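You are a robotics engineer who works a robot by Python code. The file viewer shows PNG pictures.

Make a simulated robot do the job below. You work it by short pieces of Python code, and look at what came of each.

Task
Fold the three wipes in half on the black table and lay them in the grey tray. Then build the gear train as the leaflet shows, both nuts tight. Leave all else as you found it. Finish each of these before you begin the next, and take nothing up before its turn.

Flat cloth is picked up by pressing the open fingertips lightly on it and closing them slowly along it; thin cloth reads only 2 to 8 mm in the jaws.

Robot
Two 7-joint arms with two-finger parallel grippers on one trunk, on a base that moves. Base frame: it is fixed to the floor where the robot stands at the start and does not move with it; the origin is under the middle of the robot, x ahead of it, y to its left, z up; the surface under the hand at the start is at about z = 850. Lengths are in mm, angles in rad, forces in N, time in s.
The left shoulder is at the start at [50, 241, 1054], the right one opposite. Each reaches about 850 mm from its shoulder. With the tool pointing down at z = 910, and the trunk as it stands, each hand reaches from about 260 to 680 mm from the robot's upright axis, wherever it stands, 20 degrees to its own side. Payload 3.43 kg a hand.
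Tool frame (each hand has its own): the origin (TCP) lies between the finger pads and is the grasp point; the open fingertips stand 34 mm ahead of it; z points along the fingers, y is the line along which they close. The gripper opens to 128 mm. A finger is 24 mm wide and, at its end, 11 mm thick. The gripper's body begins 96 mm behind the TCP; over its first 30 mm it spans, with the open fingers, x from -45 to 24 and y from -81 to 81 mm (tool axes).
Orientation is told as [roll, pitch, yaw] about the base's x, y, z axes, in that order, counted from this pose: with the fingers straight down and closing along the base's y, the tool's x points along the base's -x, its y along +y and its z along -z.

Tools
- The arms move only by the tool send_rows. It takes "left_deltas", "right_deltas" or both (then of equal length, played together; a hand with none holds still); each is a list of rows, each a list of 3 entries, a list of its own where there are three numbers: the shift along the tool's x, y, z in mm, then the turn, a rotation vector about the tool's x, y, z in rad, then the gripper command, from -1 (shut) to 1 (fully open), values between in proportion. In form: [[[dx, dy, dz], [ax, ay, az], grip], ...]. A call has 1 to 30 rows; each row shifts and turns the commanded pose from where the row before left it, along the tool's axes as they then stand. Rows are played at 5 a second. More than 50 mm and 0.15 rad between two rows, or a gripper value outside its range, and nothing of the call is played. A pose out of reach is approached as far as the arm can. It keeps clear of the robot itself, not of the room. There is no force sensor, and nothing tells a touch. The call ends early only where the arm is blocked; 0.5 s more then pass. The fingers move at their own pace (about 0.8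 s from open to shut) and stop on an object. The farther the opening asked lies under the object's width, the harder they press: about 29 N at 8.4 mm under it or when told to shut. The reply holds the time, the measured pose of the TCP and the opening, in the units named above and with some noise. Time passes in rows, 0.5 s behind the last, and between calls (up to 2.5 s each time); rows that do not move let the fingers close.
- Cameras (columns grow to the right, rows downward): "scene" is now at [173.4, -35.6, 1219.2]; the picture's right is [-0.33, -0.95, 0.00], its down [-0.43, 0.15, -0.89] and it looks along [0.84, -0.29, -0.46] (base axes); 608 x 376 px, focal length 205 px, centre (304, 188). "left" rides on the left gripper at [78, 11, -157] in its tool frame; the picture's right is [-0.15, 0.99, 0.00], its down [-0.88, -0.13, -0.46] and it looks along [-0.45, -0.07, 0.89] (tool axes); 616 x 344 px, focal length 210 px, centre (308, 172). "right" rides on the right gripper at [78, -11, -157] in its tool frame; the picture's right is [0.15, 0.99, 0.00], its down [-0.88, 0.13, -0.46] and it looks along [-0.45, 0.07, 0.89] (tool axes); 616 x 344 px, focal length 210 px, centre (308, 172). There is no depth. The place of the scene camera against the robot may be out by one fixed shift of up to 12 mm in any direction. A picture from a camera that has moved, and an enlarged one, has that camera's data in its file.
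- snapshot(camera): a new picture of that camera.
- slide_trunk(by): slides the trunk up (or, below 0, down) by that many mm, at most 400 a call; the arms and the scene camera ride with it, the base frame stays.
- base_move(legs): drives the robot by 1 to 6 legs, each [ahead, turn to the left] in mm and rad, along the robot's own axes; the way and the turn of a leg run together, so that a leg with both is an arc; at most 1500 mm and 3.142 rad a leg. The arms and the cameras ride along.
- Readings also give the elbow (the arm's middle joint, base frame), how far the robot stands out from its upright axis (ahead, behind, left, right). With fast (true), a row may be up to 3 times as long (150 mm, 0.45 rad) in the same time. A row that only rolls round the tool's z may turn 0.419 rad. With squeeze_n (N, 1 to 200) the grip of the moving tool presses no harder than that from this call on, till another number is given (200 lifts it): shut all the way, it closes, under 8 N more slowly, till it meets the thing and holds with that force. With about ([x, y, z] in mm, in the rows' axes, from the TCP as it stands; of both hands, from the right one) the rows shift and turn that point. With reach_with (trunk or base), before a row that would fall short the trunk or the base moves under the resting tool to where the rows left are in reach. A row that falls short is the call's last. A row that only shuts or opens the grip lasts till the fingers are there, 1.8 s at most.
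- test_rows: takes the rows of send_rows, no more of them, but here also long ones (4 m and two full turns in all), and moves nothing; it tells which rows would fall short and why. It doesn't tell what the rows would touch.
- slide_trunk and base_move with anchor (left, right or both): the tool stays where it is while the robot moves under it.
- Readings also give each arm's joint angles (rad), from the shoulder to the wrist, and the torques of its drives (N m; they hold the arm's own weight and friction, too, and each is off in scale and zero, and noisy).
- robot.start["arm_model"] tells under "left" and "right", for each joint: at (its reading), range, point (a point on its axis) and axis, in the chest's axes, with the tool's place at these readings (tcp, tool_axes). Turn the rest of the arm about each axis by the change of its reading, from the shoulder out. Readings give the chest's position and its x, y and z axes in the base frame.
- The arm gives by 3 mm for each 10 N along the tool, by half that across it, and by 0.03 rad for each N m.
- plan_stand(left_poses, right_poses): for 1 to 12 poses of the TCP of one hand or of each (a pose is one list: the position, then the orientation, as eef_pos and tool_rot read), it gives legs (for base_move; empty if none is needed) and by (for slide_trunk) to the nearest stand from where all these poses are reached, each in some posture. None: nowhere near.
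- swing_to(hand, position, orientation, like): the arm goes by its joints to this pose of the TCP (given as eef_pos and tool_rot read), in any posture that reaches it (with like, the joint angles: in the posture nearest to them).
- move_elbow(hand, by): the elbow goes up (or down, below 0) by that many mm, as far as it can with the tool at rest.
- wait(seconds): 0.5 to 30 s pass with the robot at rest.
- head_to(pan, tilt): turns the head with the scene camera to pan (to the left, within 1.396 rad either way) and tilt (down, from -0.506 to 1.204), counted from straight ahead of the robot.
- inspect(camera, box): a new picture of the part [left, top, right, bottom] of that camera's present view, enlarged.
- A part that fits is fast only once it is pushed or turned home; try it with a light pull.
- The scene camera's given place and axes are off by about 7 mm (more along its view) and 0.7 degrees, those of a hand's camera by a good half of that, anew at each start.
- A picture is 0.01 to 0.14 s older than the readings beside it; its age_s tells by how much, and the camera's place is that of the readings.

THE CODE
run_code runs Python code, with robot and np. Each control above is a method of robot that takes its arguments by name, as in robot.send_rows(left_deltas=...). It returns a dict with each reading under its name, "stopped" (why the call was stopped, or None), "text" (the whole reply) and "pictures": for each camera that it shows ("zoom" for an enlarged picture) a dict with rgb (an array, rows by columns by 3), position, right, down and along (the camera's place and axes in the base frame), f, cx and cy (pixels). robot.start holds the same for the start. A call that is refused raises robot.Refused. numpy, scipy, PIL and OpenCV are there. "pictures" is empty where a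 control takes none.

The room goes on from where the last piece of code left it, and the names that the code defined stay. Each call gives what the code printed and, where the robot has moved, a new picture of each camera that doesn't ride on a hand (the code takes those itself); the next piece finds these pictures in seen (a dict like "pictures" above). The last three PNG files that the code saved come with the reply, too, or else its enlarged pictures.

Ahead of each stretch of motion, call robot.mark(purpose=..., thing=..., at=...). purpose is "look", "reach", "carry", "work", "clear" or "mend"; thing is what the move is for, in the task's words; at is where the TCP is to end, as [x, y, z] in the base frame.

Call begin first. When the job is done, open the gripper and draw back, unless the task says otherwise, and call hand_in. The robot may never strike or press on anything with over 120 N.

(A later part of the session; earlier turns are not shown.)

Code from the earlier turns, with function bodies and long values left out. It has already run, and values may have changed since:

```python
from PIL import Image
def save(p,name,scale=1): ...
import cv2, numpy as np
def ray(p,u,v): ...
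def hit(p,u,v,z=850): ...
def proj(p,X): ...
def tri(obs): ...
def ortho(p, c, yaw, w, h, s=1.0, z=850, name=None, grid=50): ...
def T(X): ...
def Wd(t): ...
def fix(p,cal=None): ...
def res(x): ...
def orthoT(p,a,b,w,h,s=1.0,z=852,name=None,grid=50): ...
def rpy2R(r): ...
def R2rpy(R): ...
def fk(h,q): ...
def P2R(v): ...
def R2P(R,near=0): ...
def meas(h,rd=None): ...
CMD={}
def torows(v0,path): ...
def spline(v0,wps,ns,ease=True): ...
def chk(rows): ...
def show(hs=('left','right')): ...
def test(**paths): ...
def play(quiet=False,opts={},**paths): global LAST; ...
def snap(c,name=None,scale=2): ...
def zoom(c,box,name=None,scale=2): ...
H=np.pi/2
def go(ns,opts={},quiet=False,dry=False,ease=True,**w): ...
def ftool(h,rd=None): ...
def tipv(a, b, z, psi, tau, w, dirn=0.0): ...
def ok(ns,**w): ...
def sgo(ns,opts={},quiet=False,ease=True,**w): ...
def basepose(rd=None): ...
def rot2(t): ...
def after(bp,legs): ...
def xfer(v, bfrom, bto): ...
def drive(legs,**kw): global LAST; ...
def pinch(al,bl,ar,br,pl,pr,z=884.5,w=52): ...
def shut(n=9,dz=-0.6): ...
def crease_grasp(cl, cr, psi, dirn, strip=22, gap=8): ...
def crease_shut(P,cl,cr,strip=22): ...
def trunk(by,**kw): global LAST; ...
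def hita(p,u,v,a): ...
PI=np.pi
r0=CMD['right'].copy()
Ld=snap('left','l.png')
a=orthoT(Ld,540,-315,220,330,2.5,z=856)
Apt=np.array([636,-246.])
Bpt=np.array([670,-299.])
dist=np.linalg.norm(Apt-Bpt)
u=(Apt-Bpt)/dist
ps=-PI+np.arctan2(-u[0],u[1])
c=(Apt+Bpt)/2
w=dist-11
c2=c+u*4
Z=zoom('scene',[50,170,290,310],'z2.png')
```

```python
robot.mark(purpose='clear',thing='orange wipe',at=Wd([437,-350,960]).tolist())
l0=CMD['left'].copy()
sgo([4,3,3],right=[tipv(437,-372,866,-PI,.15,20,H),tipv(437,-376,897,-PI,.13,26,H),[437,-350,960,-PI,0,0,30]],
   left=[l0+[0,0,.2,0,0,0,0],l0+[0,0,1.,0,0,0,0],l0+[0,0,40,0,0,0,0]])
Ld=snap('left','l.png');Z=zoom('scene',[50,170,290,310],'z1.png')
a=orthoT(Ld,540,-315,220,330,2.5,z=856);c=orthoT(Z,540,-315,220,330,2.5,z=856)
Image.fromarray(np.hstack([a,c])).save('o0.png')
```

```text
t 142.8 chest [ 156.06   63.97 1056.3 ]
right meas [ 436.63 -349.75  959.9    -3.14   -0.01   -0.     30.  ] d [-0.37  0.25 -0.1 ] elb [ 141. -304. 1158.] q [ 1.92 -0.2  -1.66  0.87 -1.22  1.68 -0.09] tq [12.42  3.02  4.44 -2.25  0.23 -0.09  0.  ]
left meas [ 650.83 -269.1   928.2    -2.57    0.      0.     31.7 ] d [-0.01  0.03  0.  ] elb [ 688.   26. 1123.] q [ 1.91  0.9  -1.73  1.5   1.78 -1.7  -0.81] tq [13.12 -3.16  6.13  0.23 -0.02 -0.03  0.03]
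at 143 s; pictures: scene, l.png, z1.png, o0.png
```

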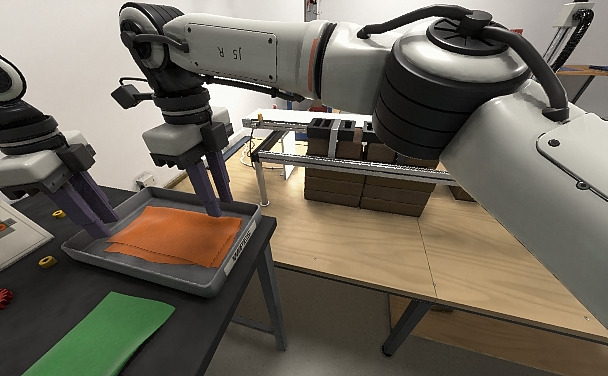

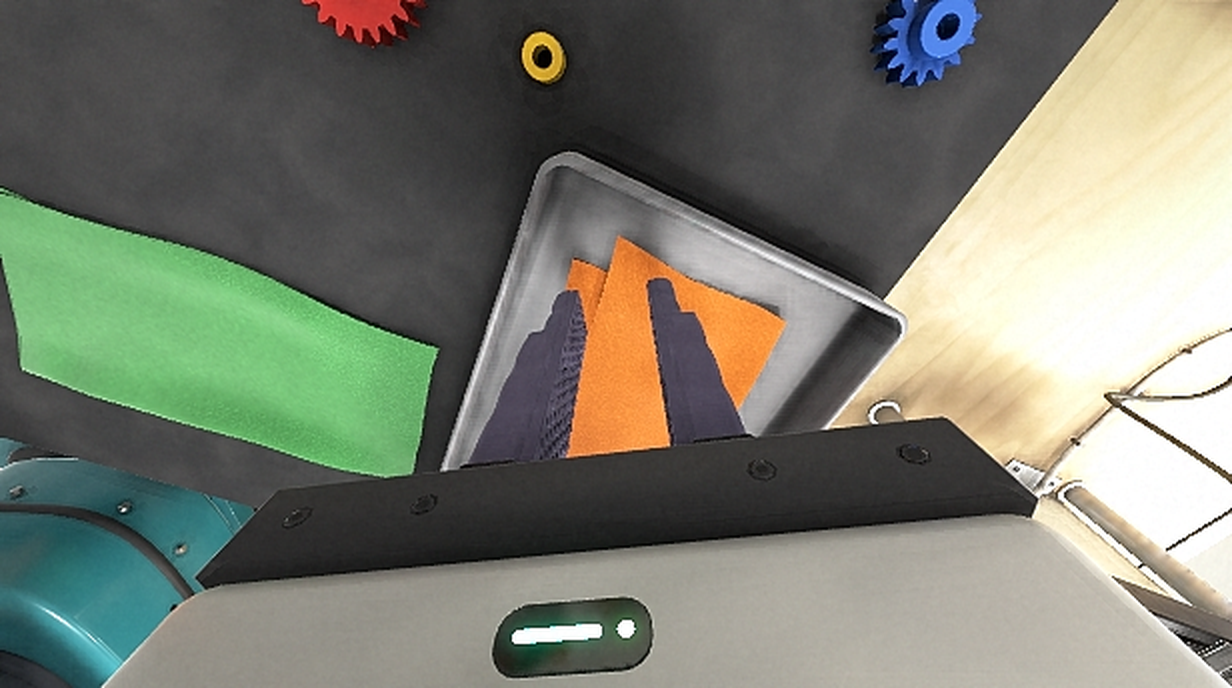

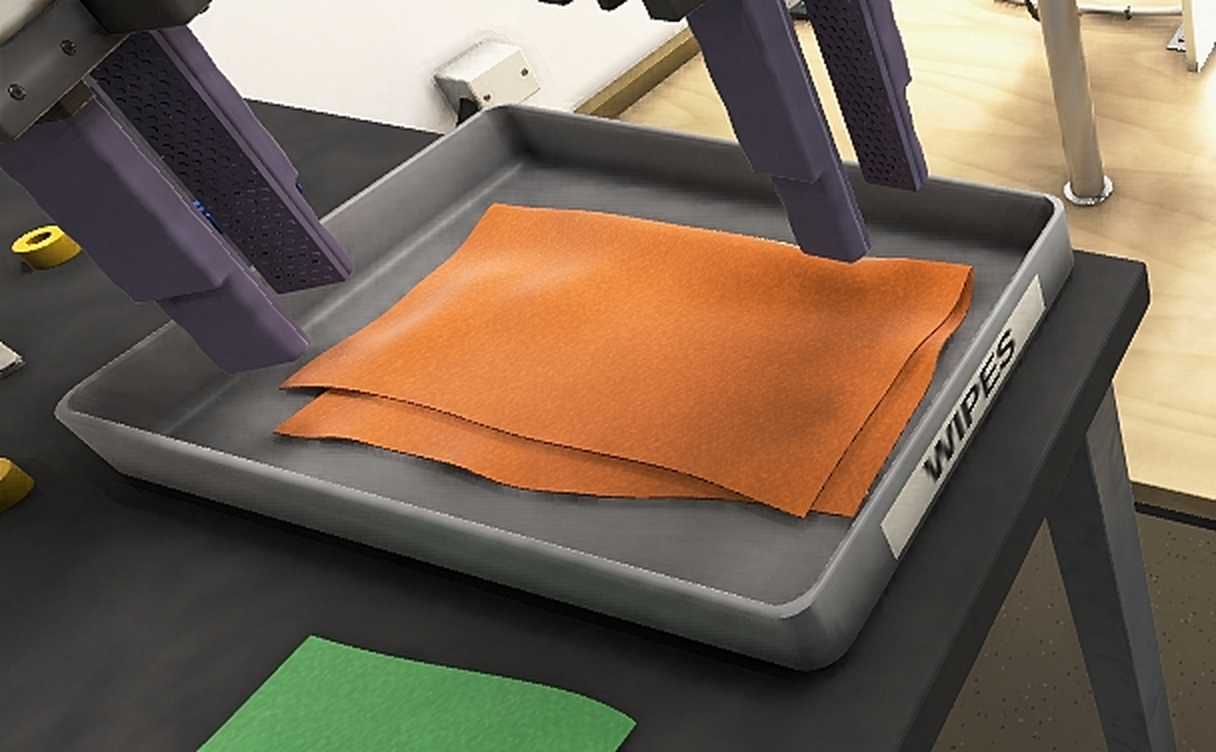

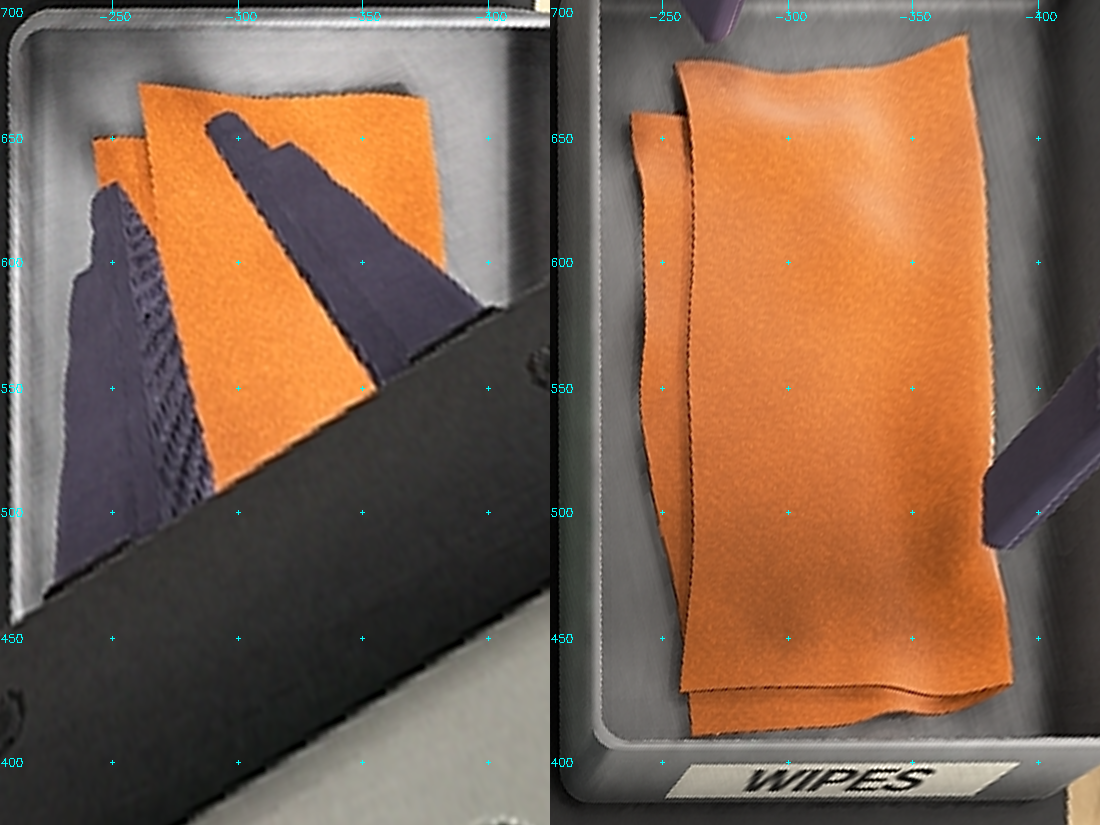

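```python
robot.mark(purpose='mend',thing='orange wipe',at=Wd([407,-278,889]).tolist())
sgo([7],left=[[634,-251,925,-H,0,0,42]],right=[[409,-279,932,-PI,0,0,40]])
Zl=zoom('left',[200,60,420,183]);Zr=zoom('right',[200,60,420,183]);Z=zoom('scene',[50,170,290,310],'z1.png')
a=orthoT(Zl,640,-265,110,110,6,z=856,grid=10);b=orthoT(Zr,430,-280,110,110,6,z=856,grid=10)
Image.fromarray(np.hstack([a,b])).save('o0.png')
for z,t in[(1100,0),(1100,.35),(1120,.5)]:
    print(z,t,ok([6,6],left=[tipv(617,-262,980,-H,.1,0,-H),tipv(617,-270,z,-H,t,0,-H)],right=[tipv(409,-290,970,-PI,.1,0,-H),tipv(409,-280,z-18,-PI,t,0,-H)]))
```

```text
t 145.1 chest [ 156.06   63.97 1056.  ]
left meas [ 634.17 -251.42  925.1    -1.57    0.     -0.     40.7 ] d [ 0.17 -0.42  0.1 ] elb [ 690.   42. 1129.] q [ 1.97  0.95 -1.79  1.62  1.81 -1.67  0.26] tq [11.45 -3.65  6.05 -0.58 -0.04  0.03 -0.06]
right meas [ 409.36 -279.33  932.6    -3.14    0.      0.     39.1 ] d [ 0.35 -0.33  0.6 ] elb [ 112. -324. 1161.] q [ 1.93 -0.09 -1.64  1.3  -1.2   1.57  0.21] tq [11.07  2.96  5.24 -1.98  0.21 -0.14  0.07]
1100 0 True
1100 0.35 True
1120 0.5 True
at 145 s; pictures: scene, z1.png, o0.png
```

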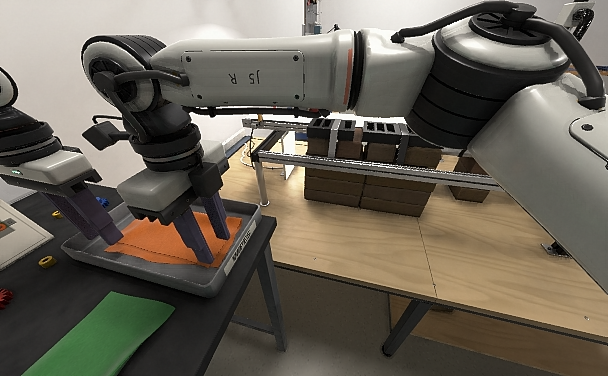

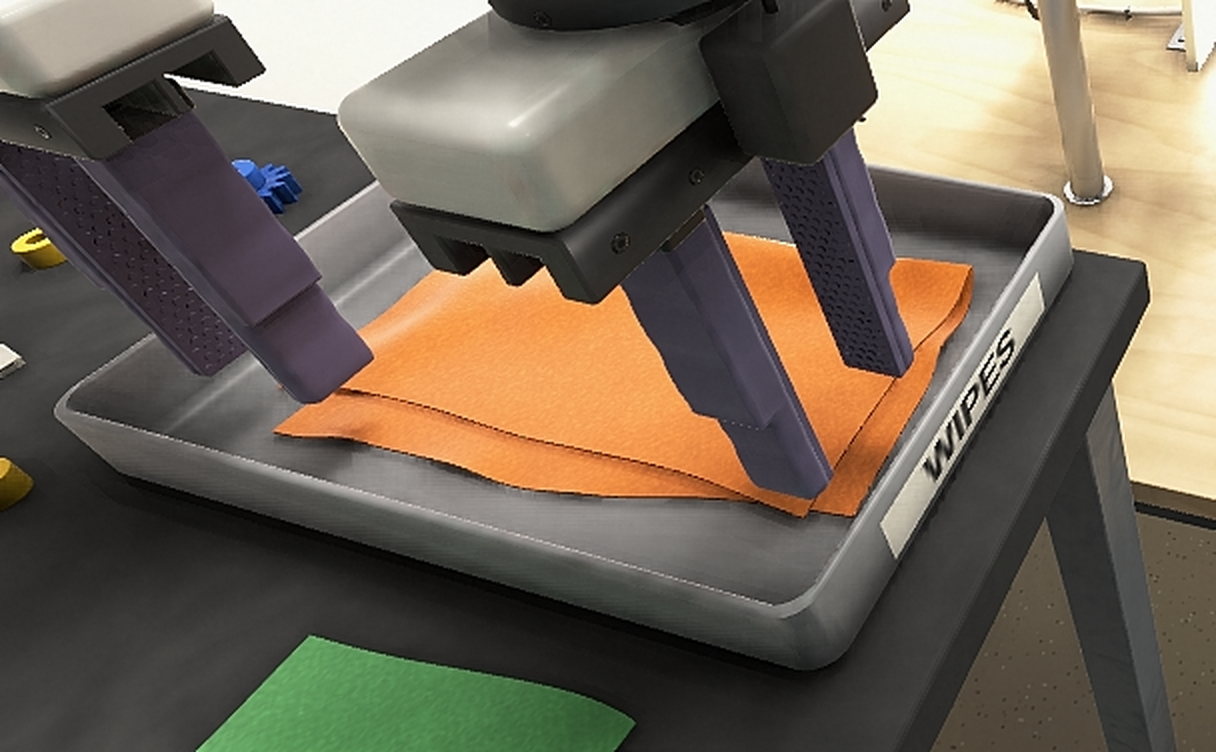

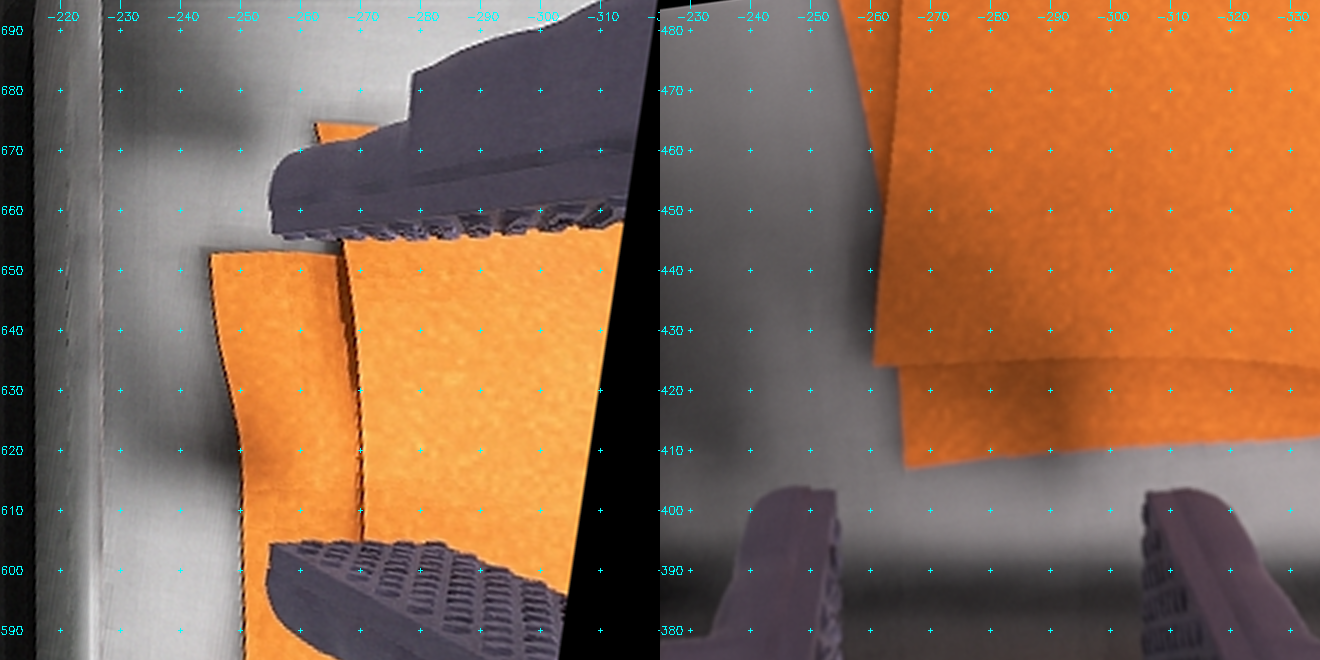

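```python
def PL(a,z,w): return tipv(a,-252.5,z,-H,-.05,w,0)
def PR(b,z,w): return tipv(411.5,b,z,-PI,-.05,w,H)
sgo([3,3],left=[PL(637,866,42),PL(637,853.6,42)],right=[PR(-279,866,40),PR(-279,853.6,40)])
go([10,2],ease=False,left=[PL(617.5,854.2,0),PL(617.5,854.6,0)],right=[PR(-297.5,854.2,0),PR(-297.5,854.6,0)])
zoom('left',[220,80,400,181],'z1.png');zoom('right',[220,80,400,181],'z2.png');Z=zoom('scene',[50,170,290,310],'z3.png')
```

```text
t 146.5 chest [ 155.51   64.41 1056.5 ]
left meas [ 638.67 -252.91  890.8    -1.57   -0.      0.04   40.7 ] d [-0.03 -0.41  3.24] elb [ 695.   44. 1112.] q [ 1.89  0.97 -1.8   1.61  1.79 -1.59  0.22] tq [ 9.3  -2.77  4.71  0.58 -0.12  0.36  0.  ]
right meas [ 411.16 -277.03  889.4    -3.14   -0.05   -0.     39.1 ] d [-0.34  0.27  1.84] elb [ 117. -326. 1151.] q [ 1.89 -0.1  -1.72  1.37 -1.26  1.47  0.27] tq [ 9.46  2.87  4.36 -1.72  0.18 -0.36  0.02]
t 154.1 chest [ 155.64   64.26 1056.8 ]
left meas [ 618.94 -252.78  890.3    -1.57   -0.      0.05    4.  ] d [-0.26 -0.28  1.74] elb [ 693.   41. 1116.] q [ 1.91  0.96 -1.81  1.67  1.81 -1.57  0.28] tq [ 9.83 -2.65  4.84  0.47  0.08  0.11 -0.02]
right meas [ 410.92 -295.34  889.4    -3.14   -0.05   -0.      2.1 ] d [-0.58  0.46  0.84] elb [ 114. -329. 1148.] q [ 1.88 -0.08 -1.73  1.33 -1.27  1.48  0.22] tq [10.67  2.71  4.66 -1.82  0.07 -0.31 -0.01]
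at 154 s; pictures: scene, z1.png, z2.png, z3.png
```

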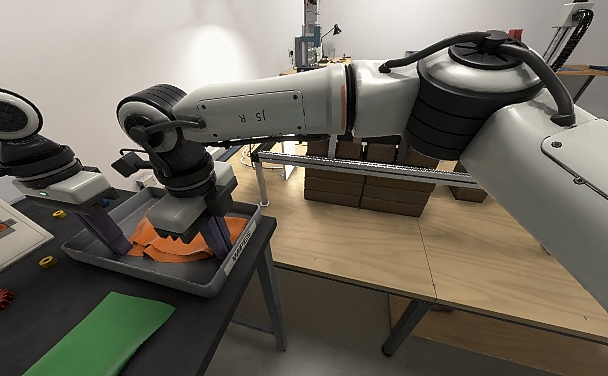

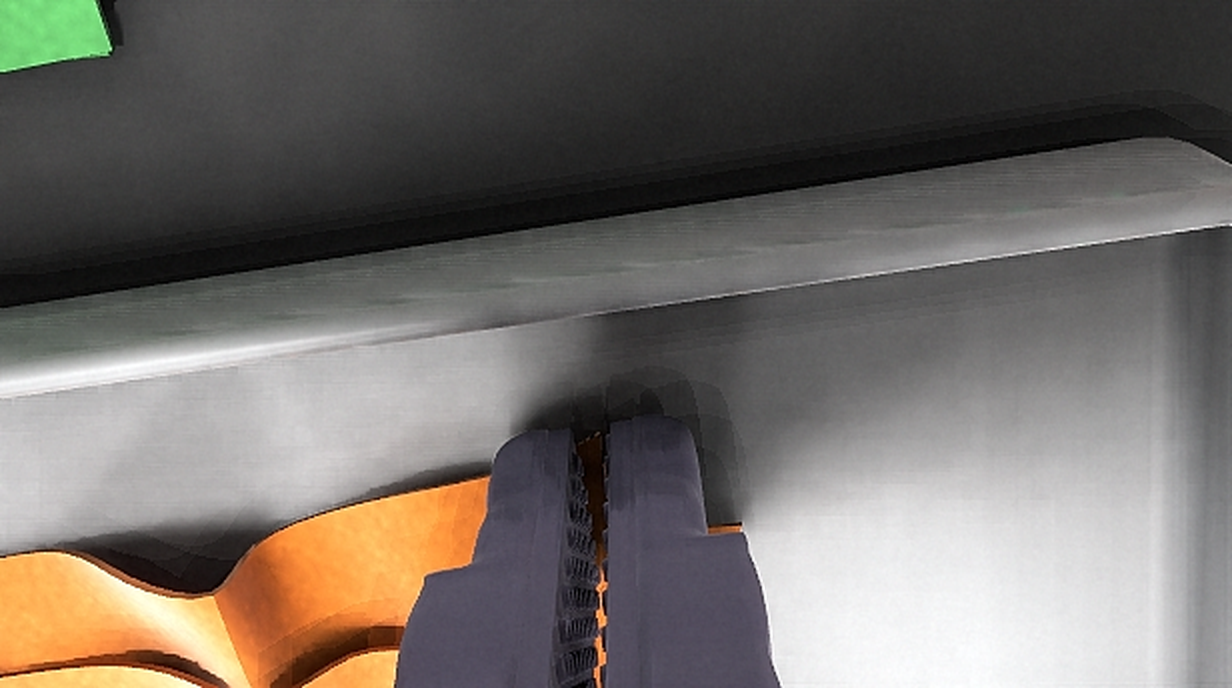

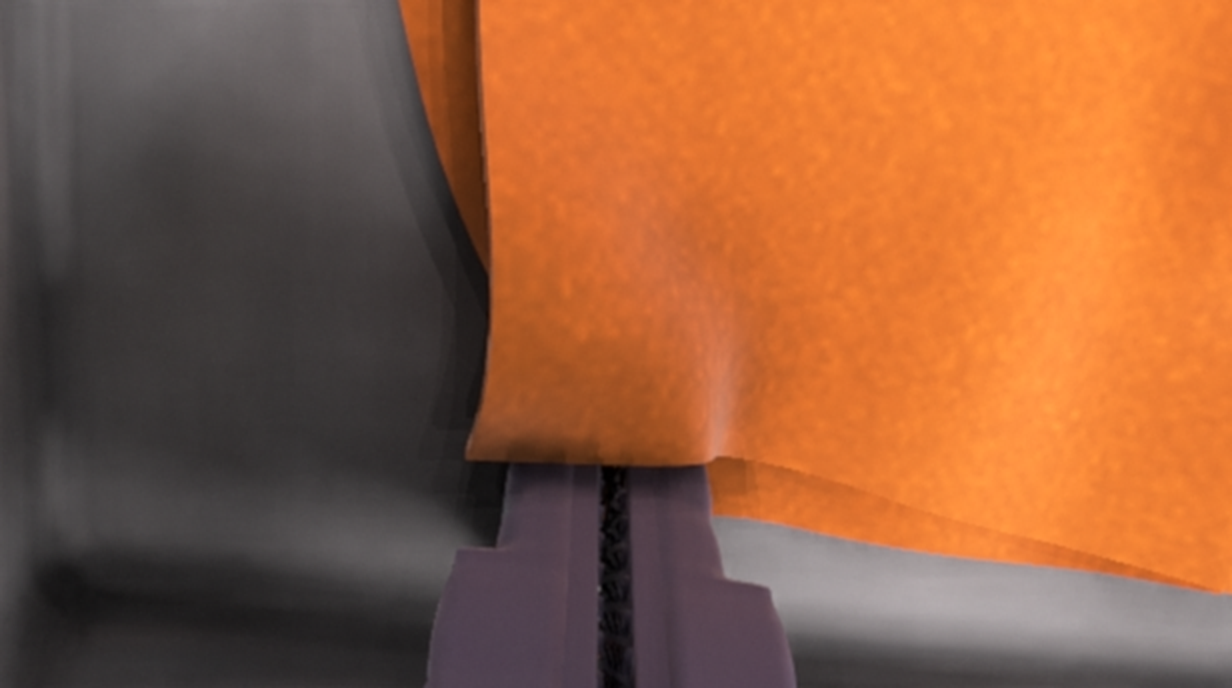

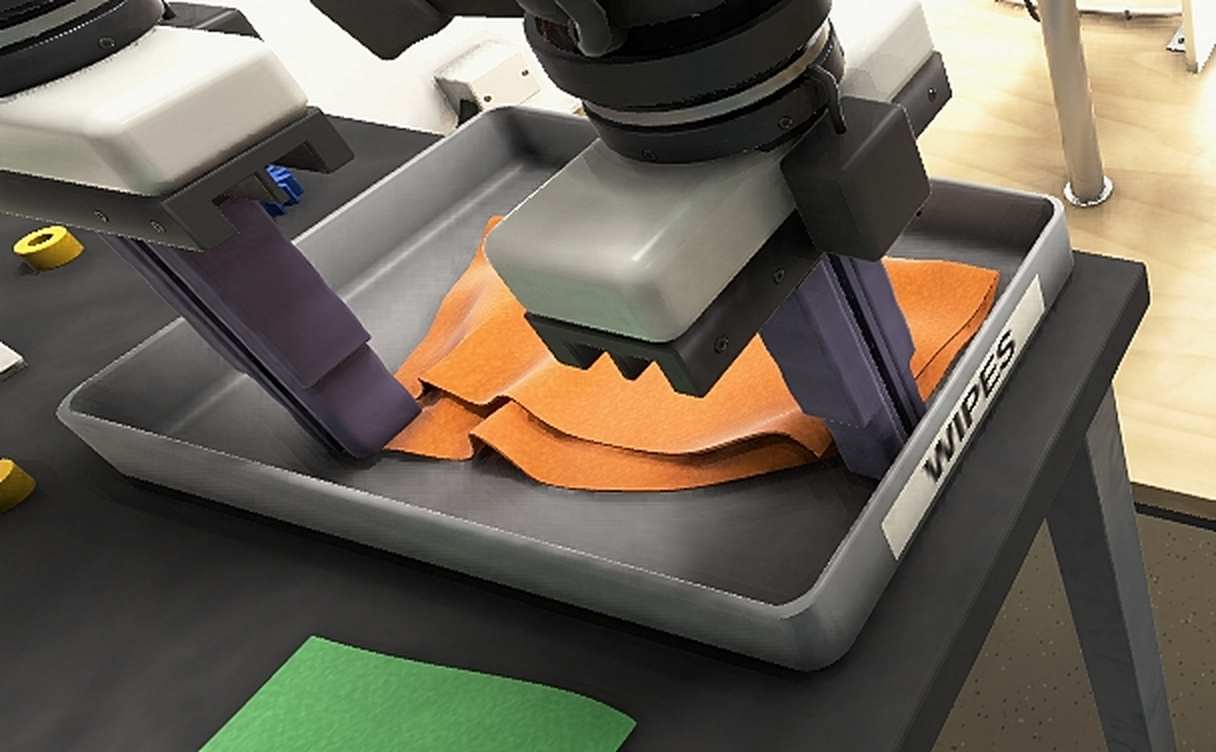

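```python
robot.mark(purpose='mend',thing='orange wipe',at=Wd([412,-297,915]).tolist())
sgo([4],left=[PL(625,880,0)],right=[PR(-297.5,880,0)])
zoom('left',[220,80,400,181],'z1.png');zoom('right',[220,80,400,181],'z2.png');Z=zoom('scene',[50,170,290,310],'z3.png')
```

```text
t 155.4 chest [ 155.99   64.05 1056.9 ]
left meas [ 626.44 -252.48  913.4    -1.57   -0.      0.05    1.9 ] d [-0.26  0.02 -0.56] elb [ 692.   42. 1123.] q [ 1.94  0.95 -1.78  1.63  1.83 -1.63  0.25] tq [11.81 -3.36  6.02 -0.23 -0.04  0.09  0.  ]
right meas [ 411.27 -295.42  914.2    -3.14   -0.05   -0.      2.1 ] d [-0.23  0.38  0.24] elb [ 112. -325. 1159.] q [ 1.92 -0.09 -1.7   1.31 -1.24  1.52  0.2 ] tq [11.42  2.97  5.39 -2.59  0.07 -0.08 -0.03]
at 156 s; pictures: scene, z1.png, z2.png, z3.png
```

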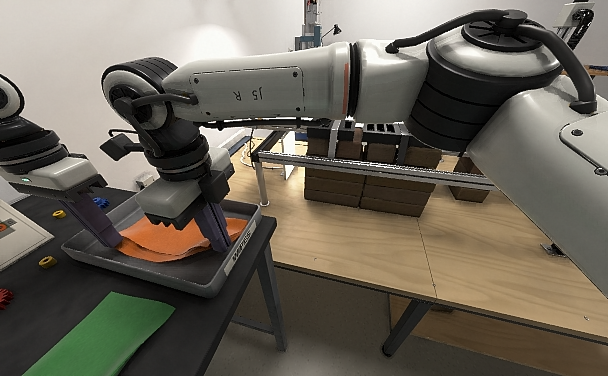

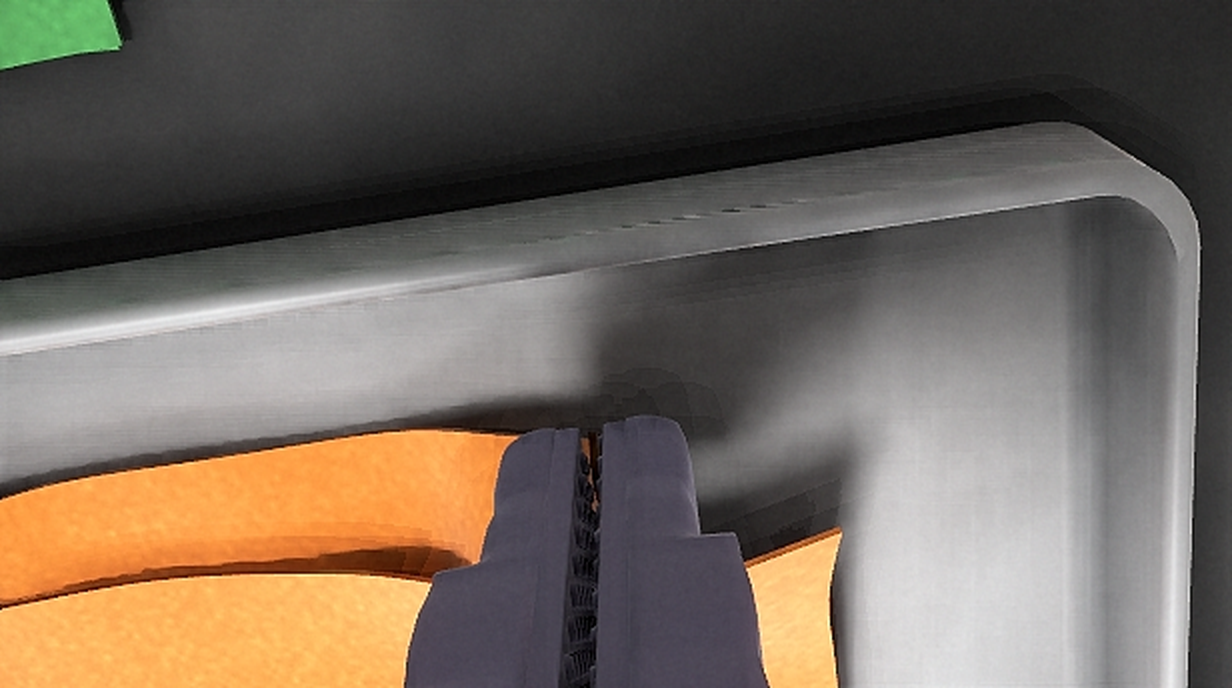

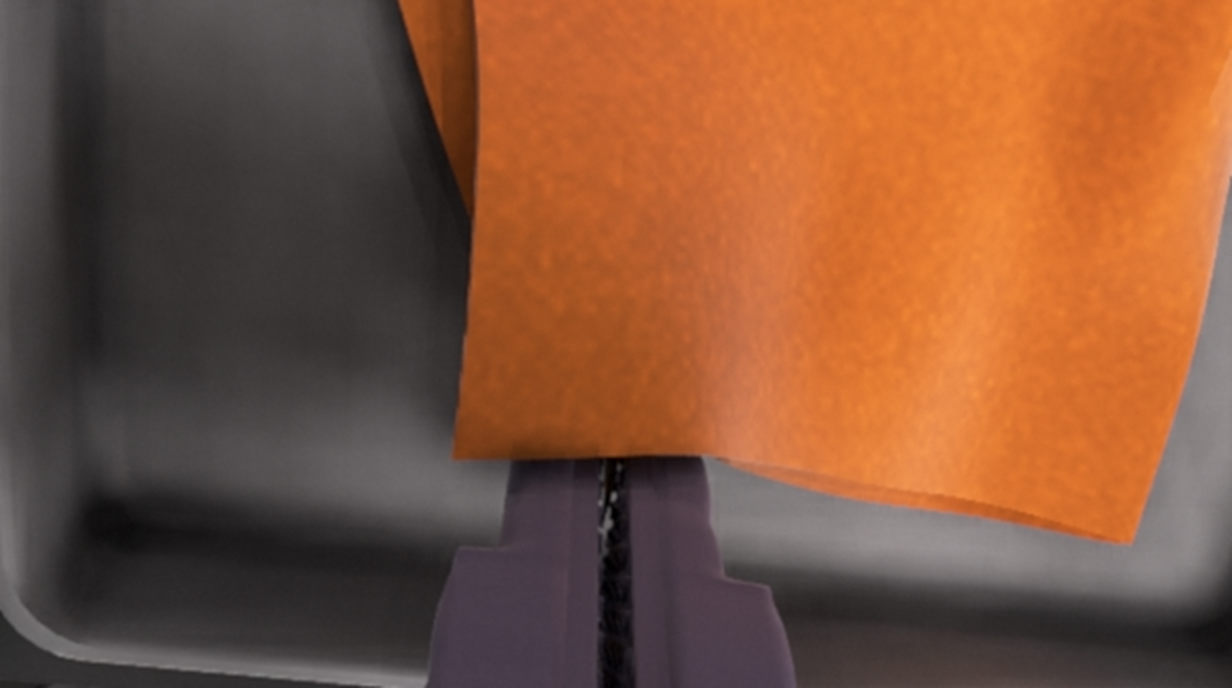

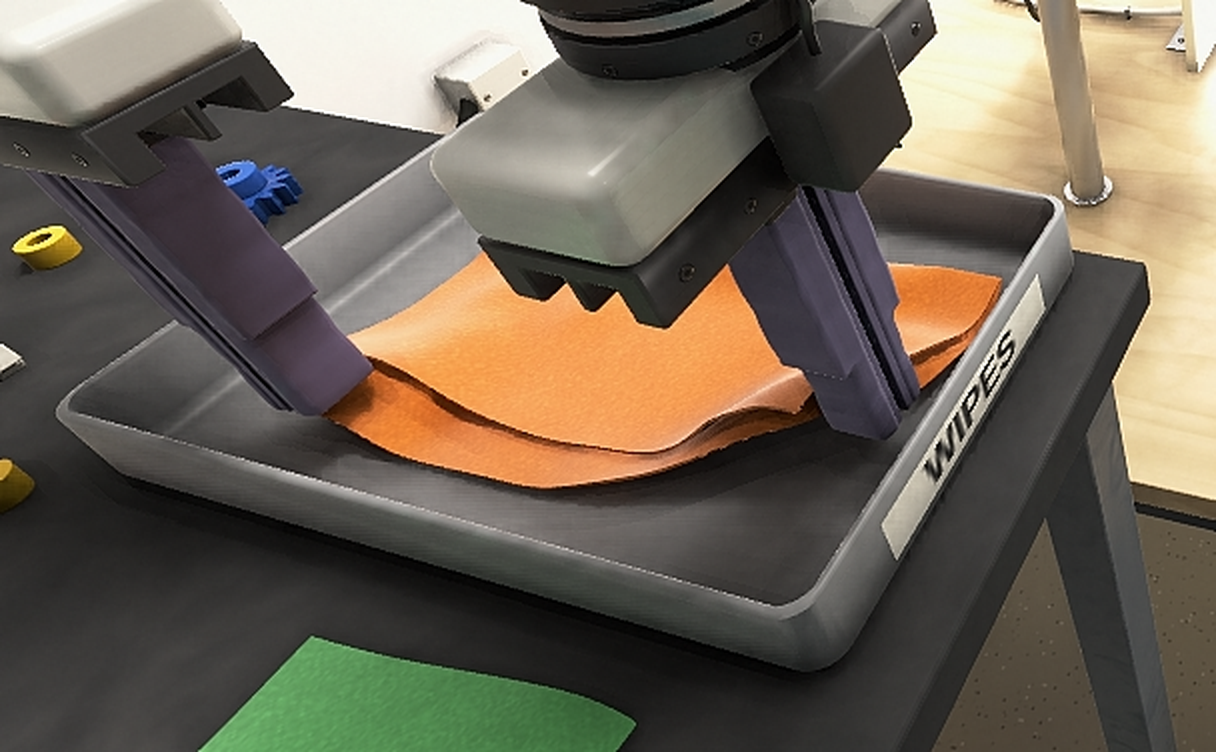

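```python
robot.mark(purpose='mend',thing='orange wipe',at=Wd([428,-275,1135]).tolist())
sgo([5,6],left=[tipv(645,-272,980,-H,.1,0,-H),tipv(650,-275,1105,-H,.3,0,-H)],right=[tipv(424,-284,975,-PI,.1,0,-H),tipv(429,-277,1100,-PI,.3,0,-H)])
snap('left','l.png');snap('right','r.png');Z=zoom('scene',[0,40,400,320],'z3.png')
```

```text
right hand would fall short: row 8, 9, 10, 11 (row 8: the arm would meet the robot's body; short by 14.0 mm and 0.017 rad; the last pose is in reach with the trunk moved by 100.0 mm; with reach_with the robot looks for a place from which the rows are in reach)
Traceback (most recent call last):
  File "code52", line 3, in <module>
    sgo([5,6],left=[tipv(645,-272,980,-H,.1,0,-H),tipv(650,-275,1105,-H,.3,0,-H)],right=[tipv(424,-284,975,-PI,.1,0,-H),tipv(429,-277,1100,-PI,.3,0,-H)])
    ~~~^^^^^^^^^^^^^^^^^^^^^^^^^^^^^^^^^^^^^^^^^^^^^^^^^^^^^^^^^^^^^^^^^^^^^^^^^^^^^^^^^^^^^^^^^^^^^^^^^^^^^^^^^^^^^^^^^^^^^^^^^^^^^^^^^^^^^^^^^^^^^^^^^^
  File "code18", line 10, in sgo
    assert ok(ns,**w)
           ~~^^^^^^^^
AssertionError
at 156 s; pictures: scene
```

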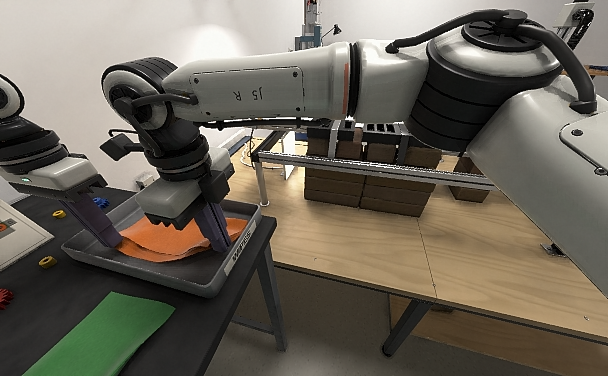

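```python
cands=[(645,423,-285,.2,.05),(640,418,-285,.2,0),(638,416,-295,.25,0),(635,413,-285,.2,-.1)]
for al,ar,b,tl,tr in cands:
    wl=[tipv(al-4,-272,980,-H,.1,0,-H),tipv(al,b,1103,-H,tl,0,-H)];wr=[tipv(ar-2,-288,975,-PI,0,0,-H),tipv(ar,b-2,1099,-PI,tr,0,-H)]
    if ok([5,6],left=wl,right=wr):
        print('use',al,ar,b,tl,tr);go([5,6],left=wl,right=wr);break
snap('left','l.png');snap('right','r.png');Z=zoom('scene',[0,40,400,320],'z3.png')
```

```text
right hand would fall short: row 9, 10, 11 (row 9: the arm would meet the robot's body; short by 17.0 mm and 0.017 rad; the last pose is in reach with the trunk moved by 100.0 mm; with reach_with the robot looks for a place from which the rows are in reach)
right hand would fall short: row 9, 10, 11 (row 9: the arm would meet the robot's body; short by 7.0 mm and 0.0 rad; the last pose is in reach with the trunk moved by 100.0 mm; with reach_with the robot looks for a place from which the rows are in reach)
right hand would fall short: row 9, 10, 11 (row 9: the arm would meet the robot's body; short by 4.0 mm and 0.0 rad; the last pose is in reach with the trunk moved by 100.0 mm; with reach_with the robot looks for a place from which the rows are in reach)
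right hand would fall short: row 10, 11 (row 10: the arm would meet the robot's body; short by 18.0 mm and 0.017 rad; the last pose is in reach with the trunk moved by 100.0 mm; with reach_with the robot looks for a place from which the rows are in reach)
at 156 s; pictures: scene, l.png, r.png, z3.png
```

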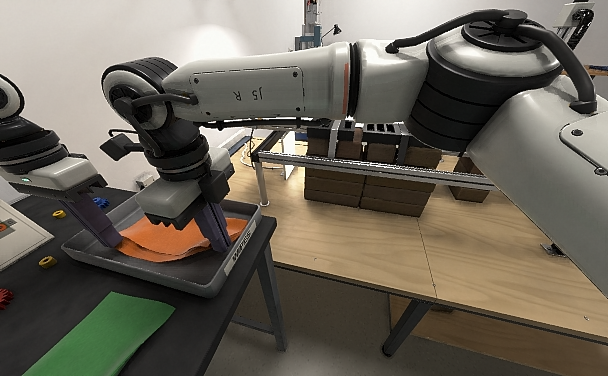

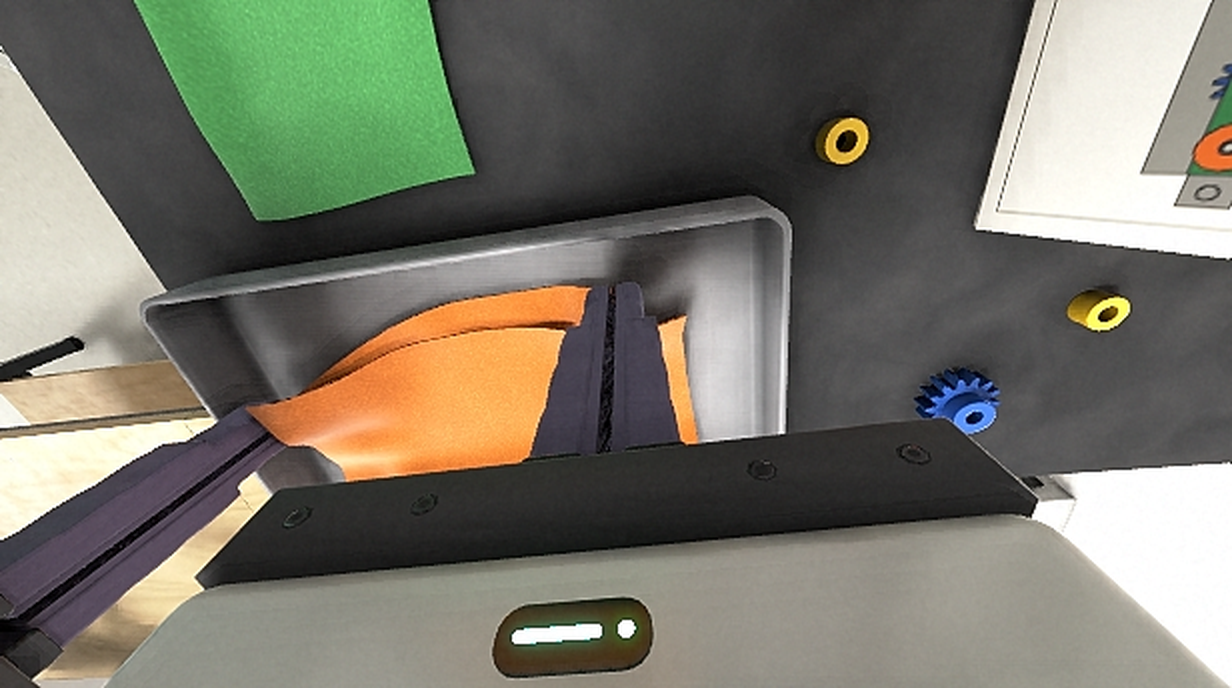

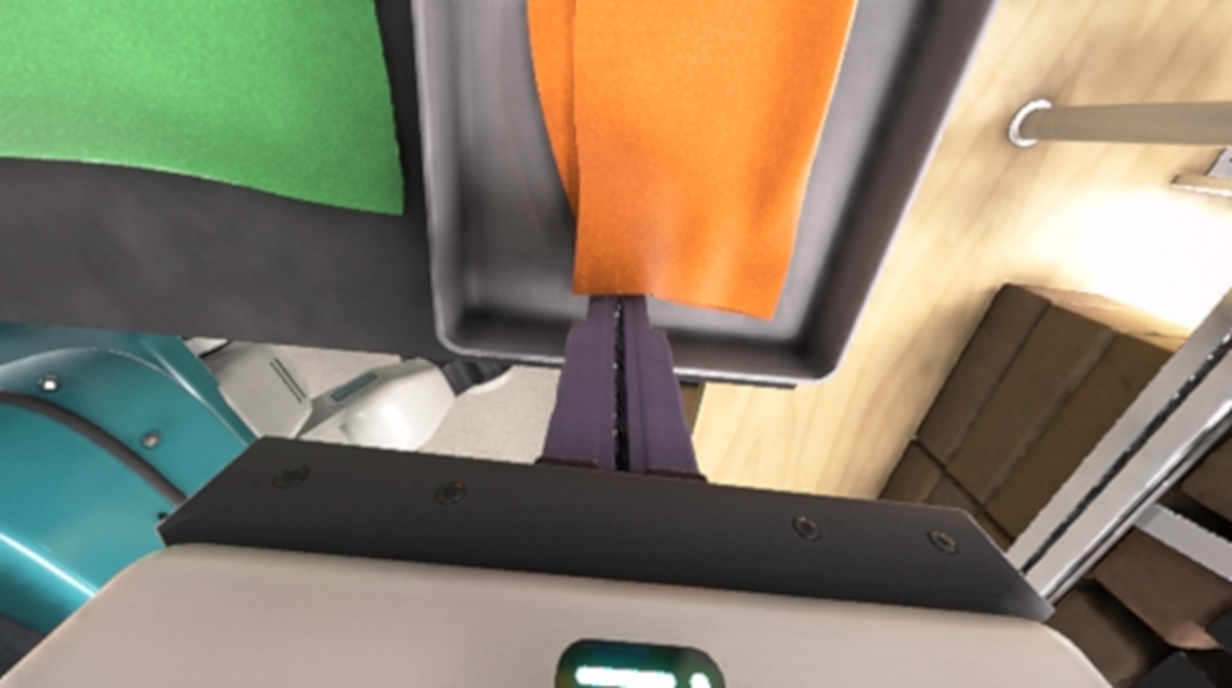

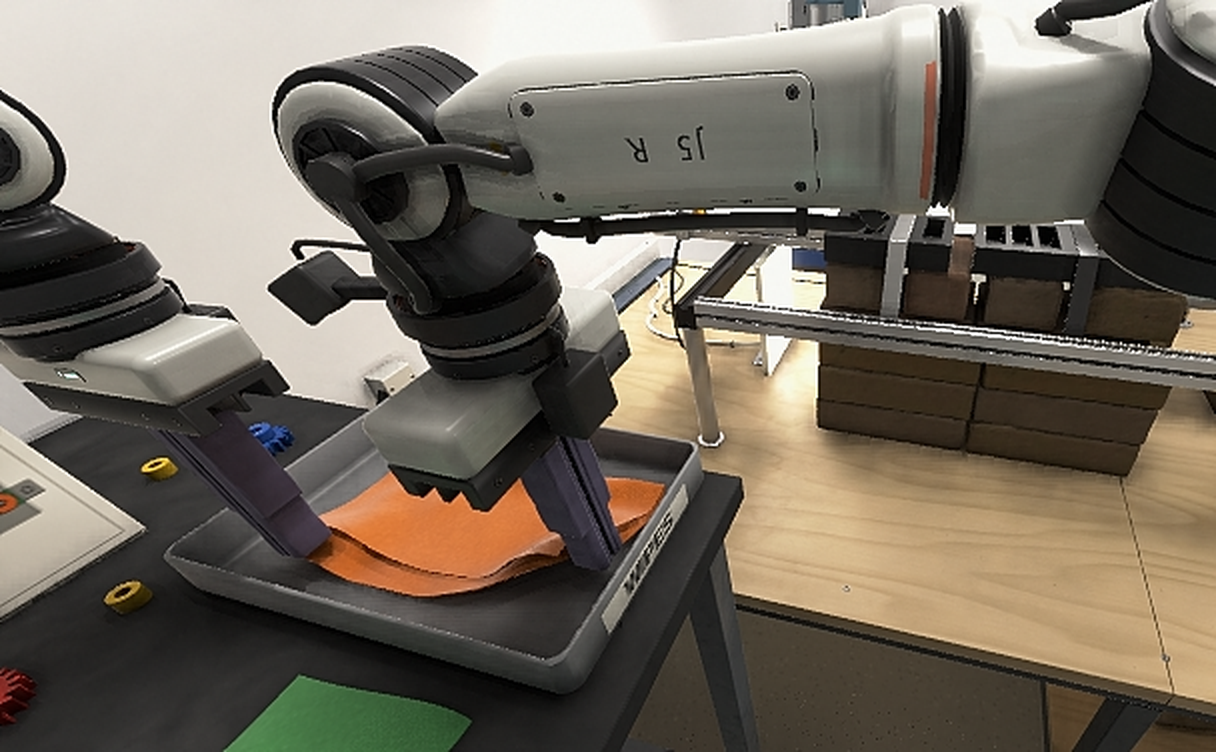

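```python
import itertools
def okq(ns,**w):
    paths={h:spline(CMD[h],v,ns) for h,v in w.items()}
    t=robot.test_rows(**{h+'_deltas':torows(CMD[h],p) for h,p in paths.items()})['text']
    return 'every row is in reach' in t, t
for ar,b,tr,ta in itertools.product([410,420],[-275,-320],[0,.3],[0,.2]):
    v=tipv(ar,b,1099,-PI,tr,0,-H); v[5]-=ta; v[0]-=34*ta
    res_=okq([5,6],right=[tipv(ar,-288,975,-PI,0,0,-H),v])
    print(ar,b,tr,ta,res_[0],res_[1][:110] if not res_[0] else '')
```

```text
410 -275 0 0 False right hand would fall short: row 10, 11 (row 10: the arm would meet the robot's body; short by 9.0 mm and 0.0 
410 -275 0 0.2 True 
410 -275 0.3 0 False right hand would fall short: row 10 (row 10: the arm would meet the robot's body; short by 9.0 mm and 0.035 ra
410 -275 0.3 0.2 True 
410 -320 0 0 False right hand would fall short: row 10, 11 (row 10: the arm would meet the robot's body; short by 15.0 mm and 0.0
410 -320 0 0.2 True 
410 -320 0.3 0 False right hand would fall short: row 11 (row 11: the arm would meet the robot's body; short by 9.0 mm and 0.035 ra
410 -320 0.3 0.2 True 
420 -275 0 0 False right hand would fall short: row 9, 10, 11 (row 9: the arm would meet the robot's body; short by 12.0 mm and 0
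420 -275 0 0.2 True 
420 -275 0.3 0 False right hand would fall short: row 9, 10, 11 (row 9: the arm would meet the robot's body; short by 16.0 mm and 0
420 -275 0.3 0.2 True 
420 -320 0 0 False right hand would fall short: row 9, 10, 11 (row 9: the arm would meet the robot's body; short by 17.0 mm and 0
420 -320 0 0.2 True 
420 -320 0.3 0 False right hand would fall short: row 9, 10, 11 (row 9: the arm would meet the robot's body; short by 12.0 mm and 0
420 -320 0.3 0.2 True
at 156 s; pictures: scene
```

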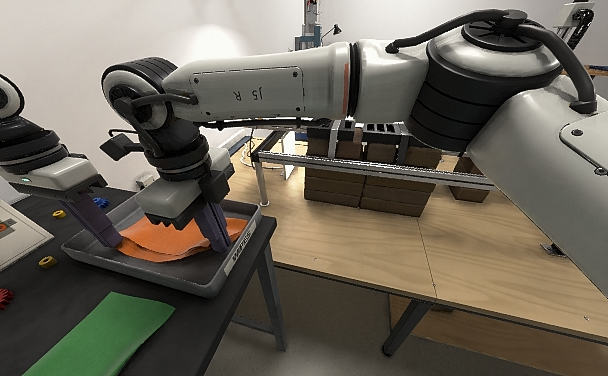

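```python
robot.mark(purpose='mend',thing='orange wipe',at=Wd([415,-280,1133]).tolist())
sgo([5,6],left=[tipv(642,-272,980,-H,.1,0,-H),tipv(646,-278,1103,-H,.15,0,-H)],right=[tipv(421,-288,975,-PI,.1,0,0),tipv(425,-280,1100,-PI,.27,0,0)])
Lh=snap('left','l.png');Rh=snap('right','r.png');Z=zoom('scene',[0,40,400,320],'z3.png')
```

```text
t 158.1 chest [ 155.99   64.05 1056.4 ]
left meas [ 646.45 -273.06 1136.2    -1.57   -0.15    0.      1.9 ] d [ 0.45 -0.14 -0.42] elb [ 646.   21. 1217.] q [ 2.3   0.72 -1.74  1.15  1.95 -1.93  0.06] tq [12.35 -4.92  4.86 -0.76 -0.17  0.13 -0.01]
right meas [ 415.78 -279.8  1133.2    -3.14    0.     -0.27    2.1 ] d [-0.15  0.21  0.43] elb [  78. -297. 1239.] q [ 2.19 -0.02 -1.4   1.11 -1.08  1.68  0.12] tq [10.38  4.99  4.57 -2.52  0.09 -0.61  0.05]
at 159 s; pictures: scene, l.png, r.png, z3.png
```

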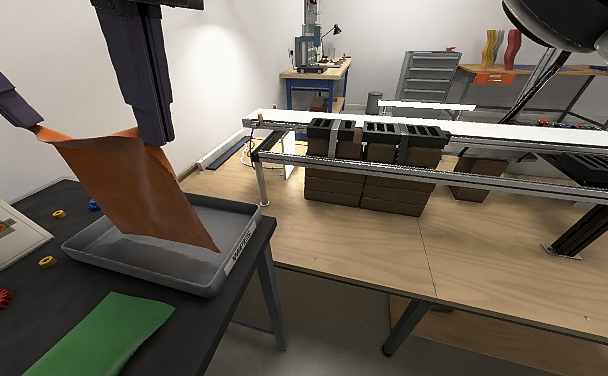

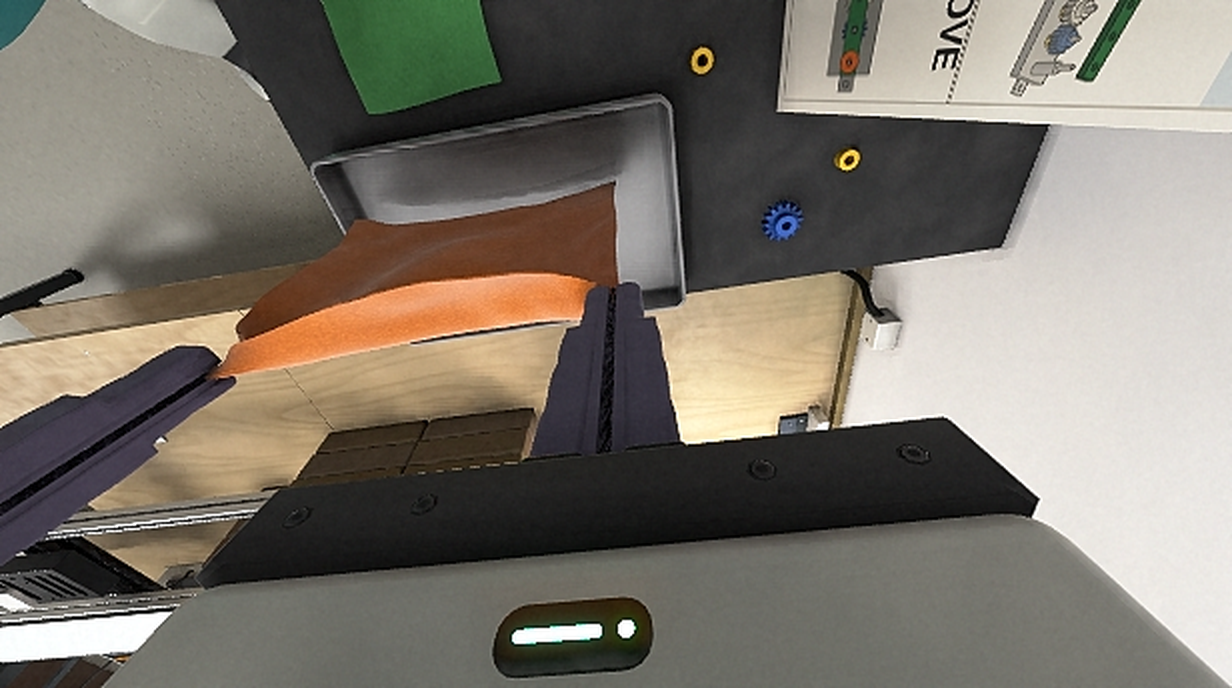

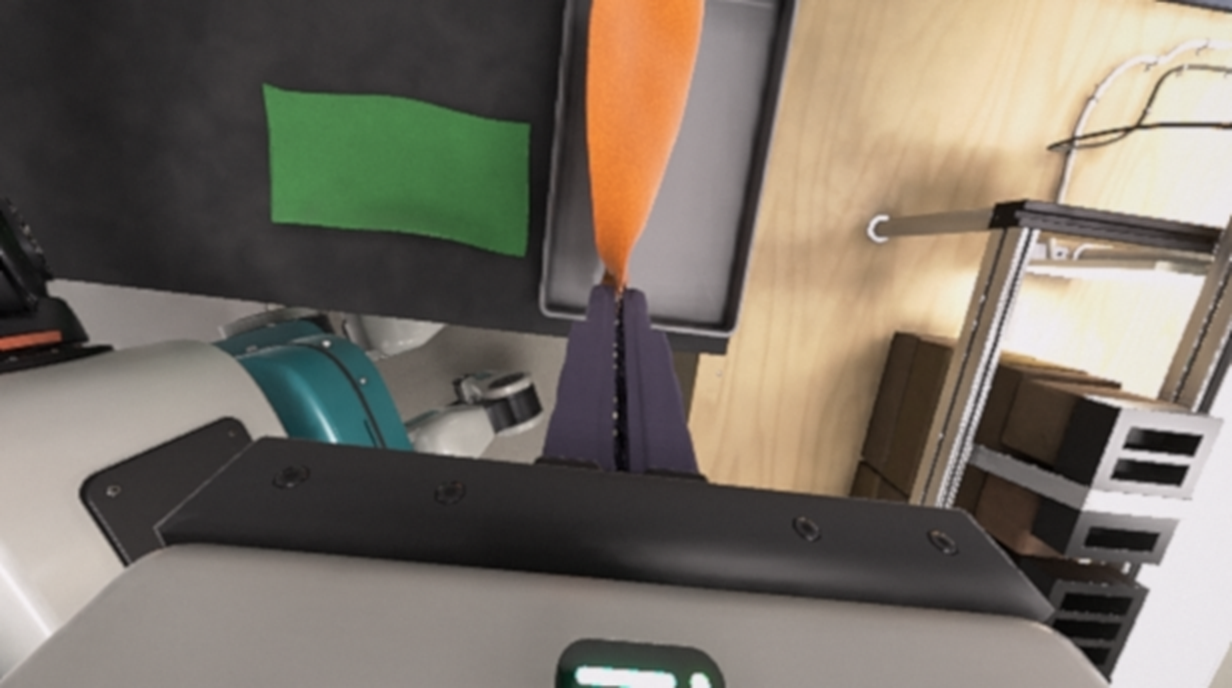

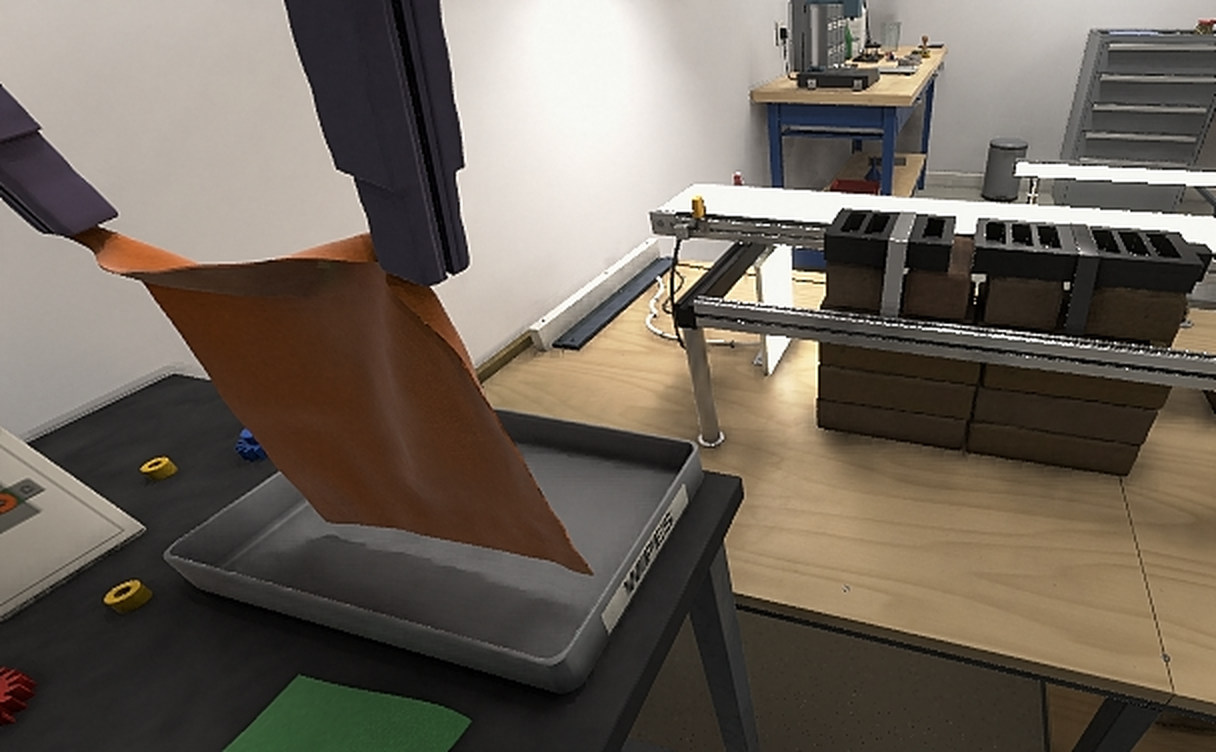

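```python
for o in([(Z,328,521),(Lh,616,182)],[(Z,592,574),(Lh,357,220)]):
    X,e=tri([(fix(p),u/2,v/2) for p,u,v in o]);print(T(X),e)
zoom('scene',[10,80,190,200],'z1.png');zoom('left',[80,110,340,210],'z2.png');
```

```text
[ 648.22 -277.76  869.48] [array([ 1.89, -1.73]), array([ 0.07, -1.83])]
[ 400.96 -270.06  892.02] [array([ 0.28, -0.4 ]), array([-0.  , -0.31])]
at 160 s; pictures: z1.png, z2.png
```

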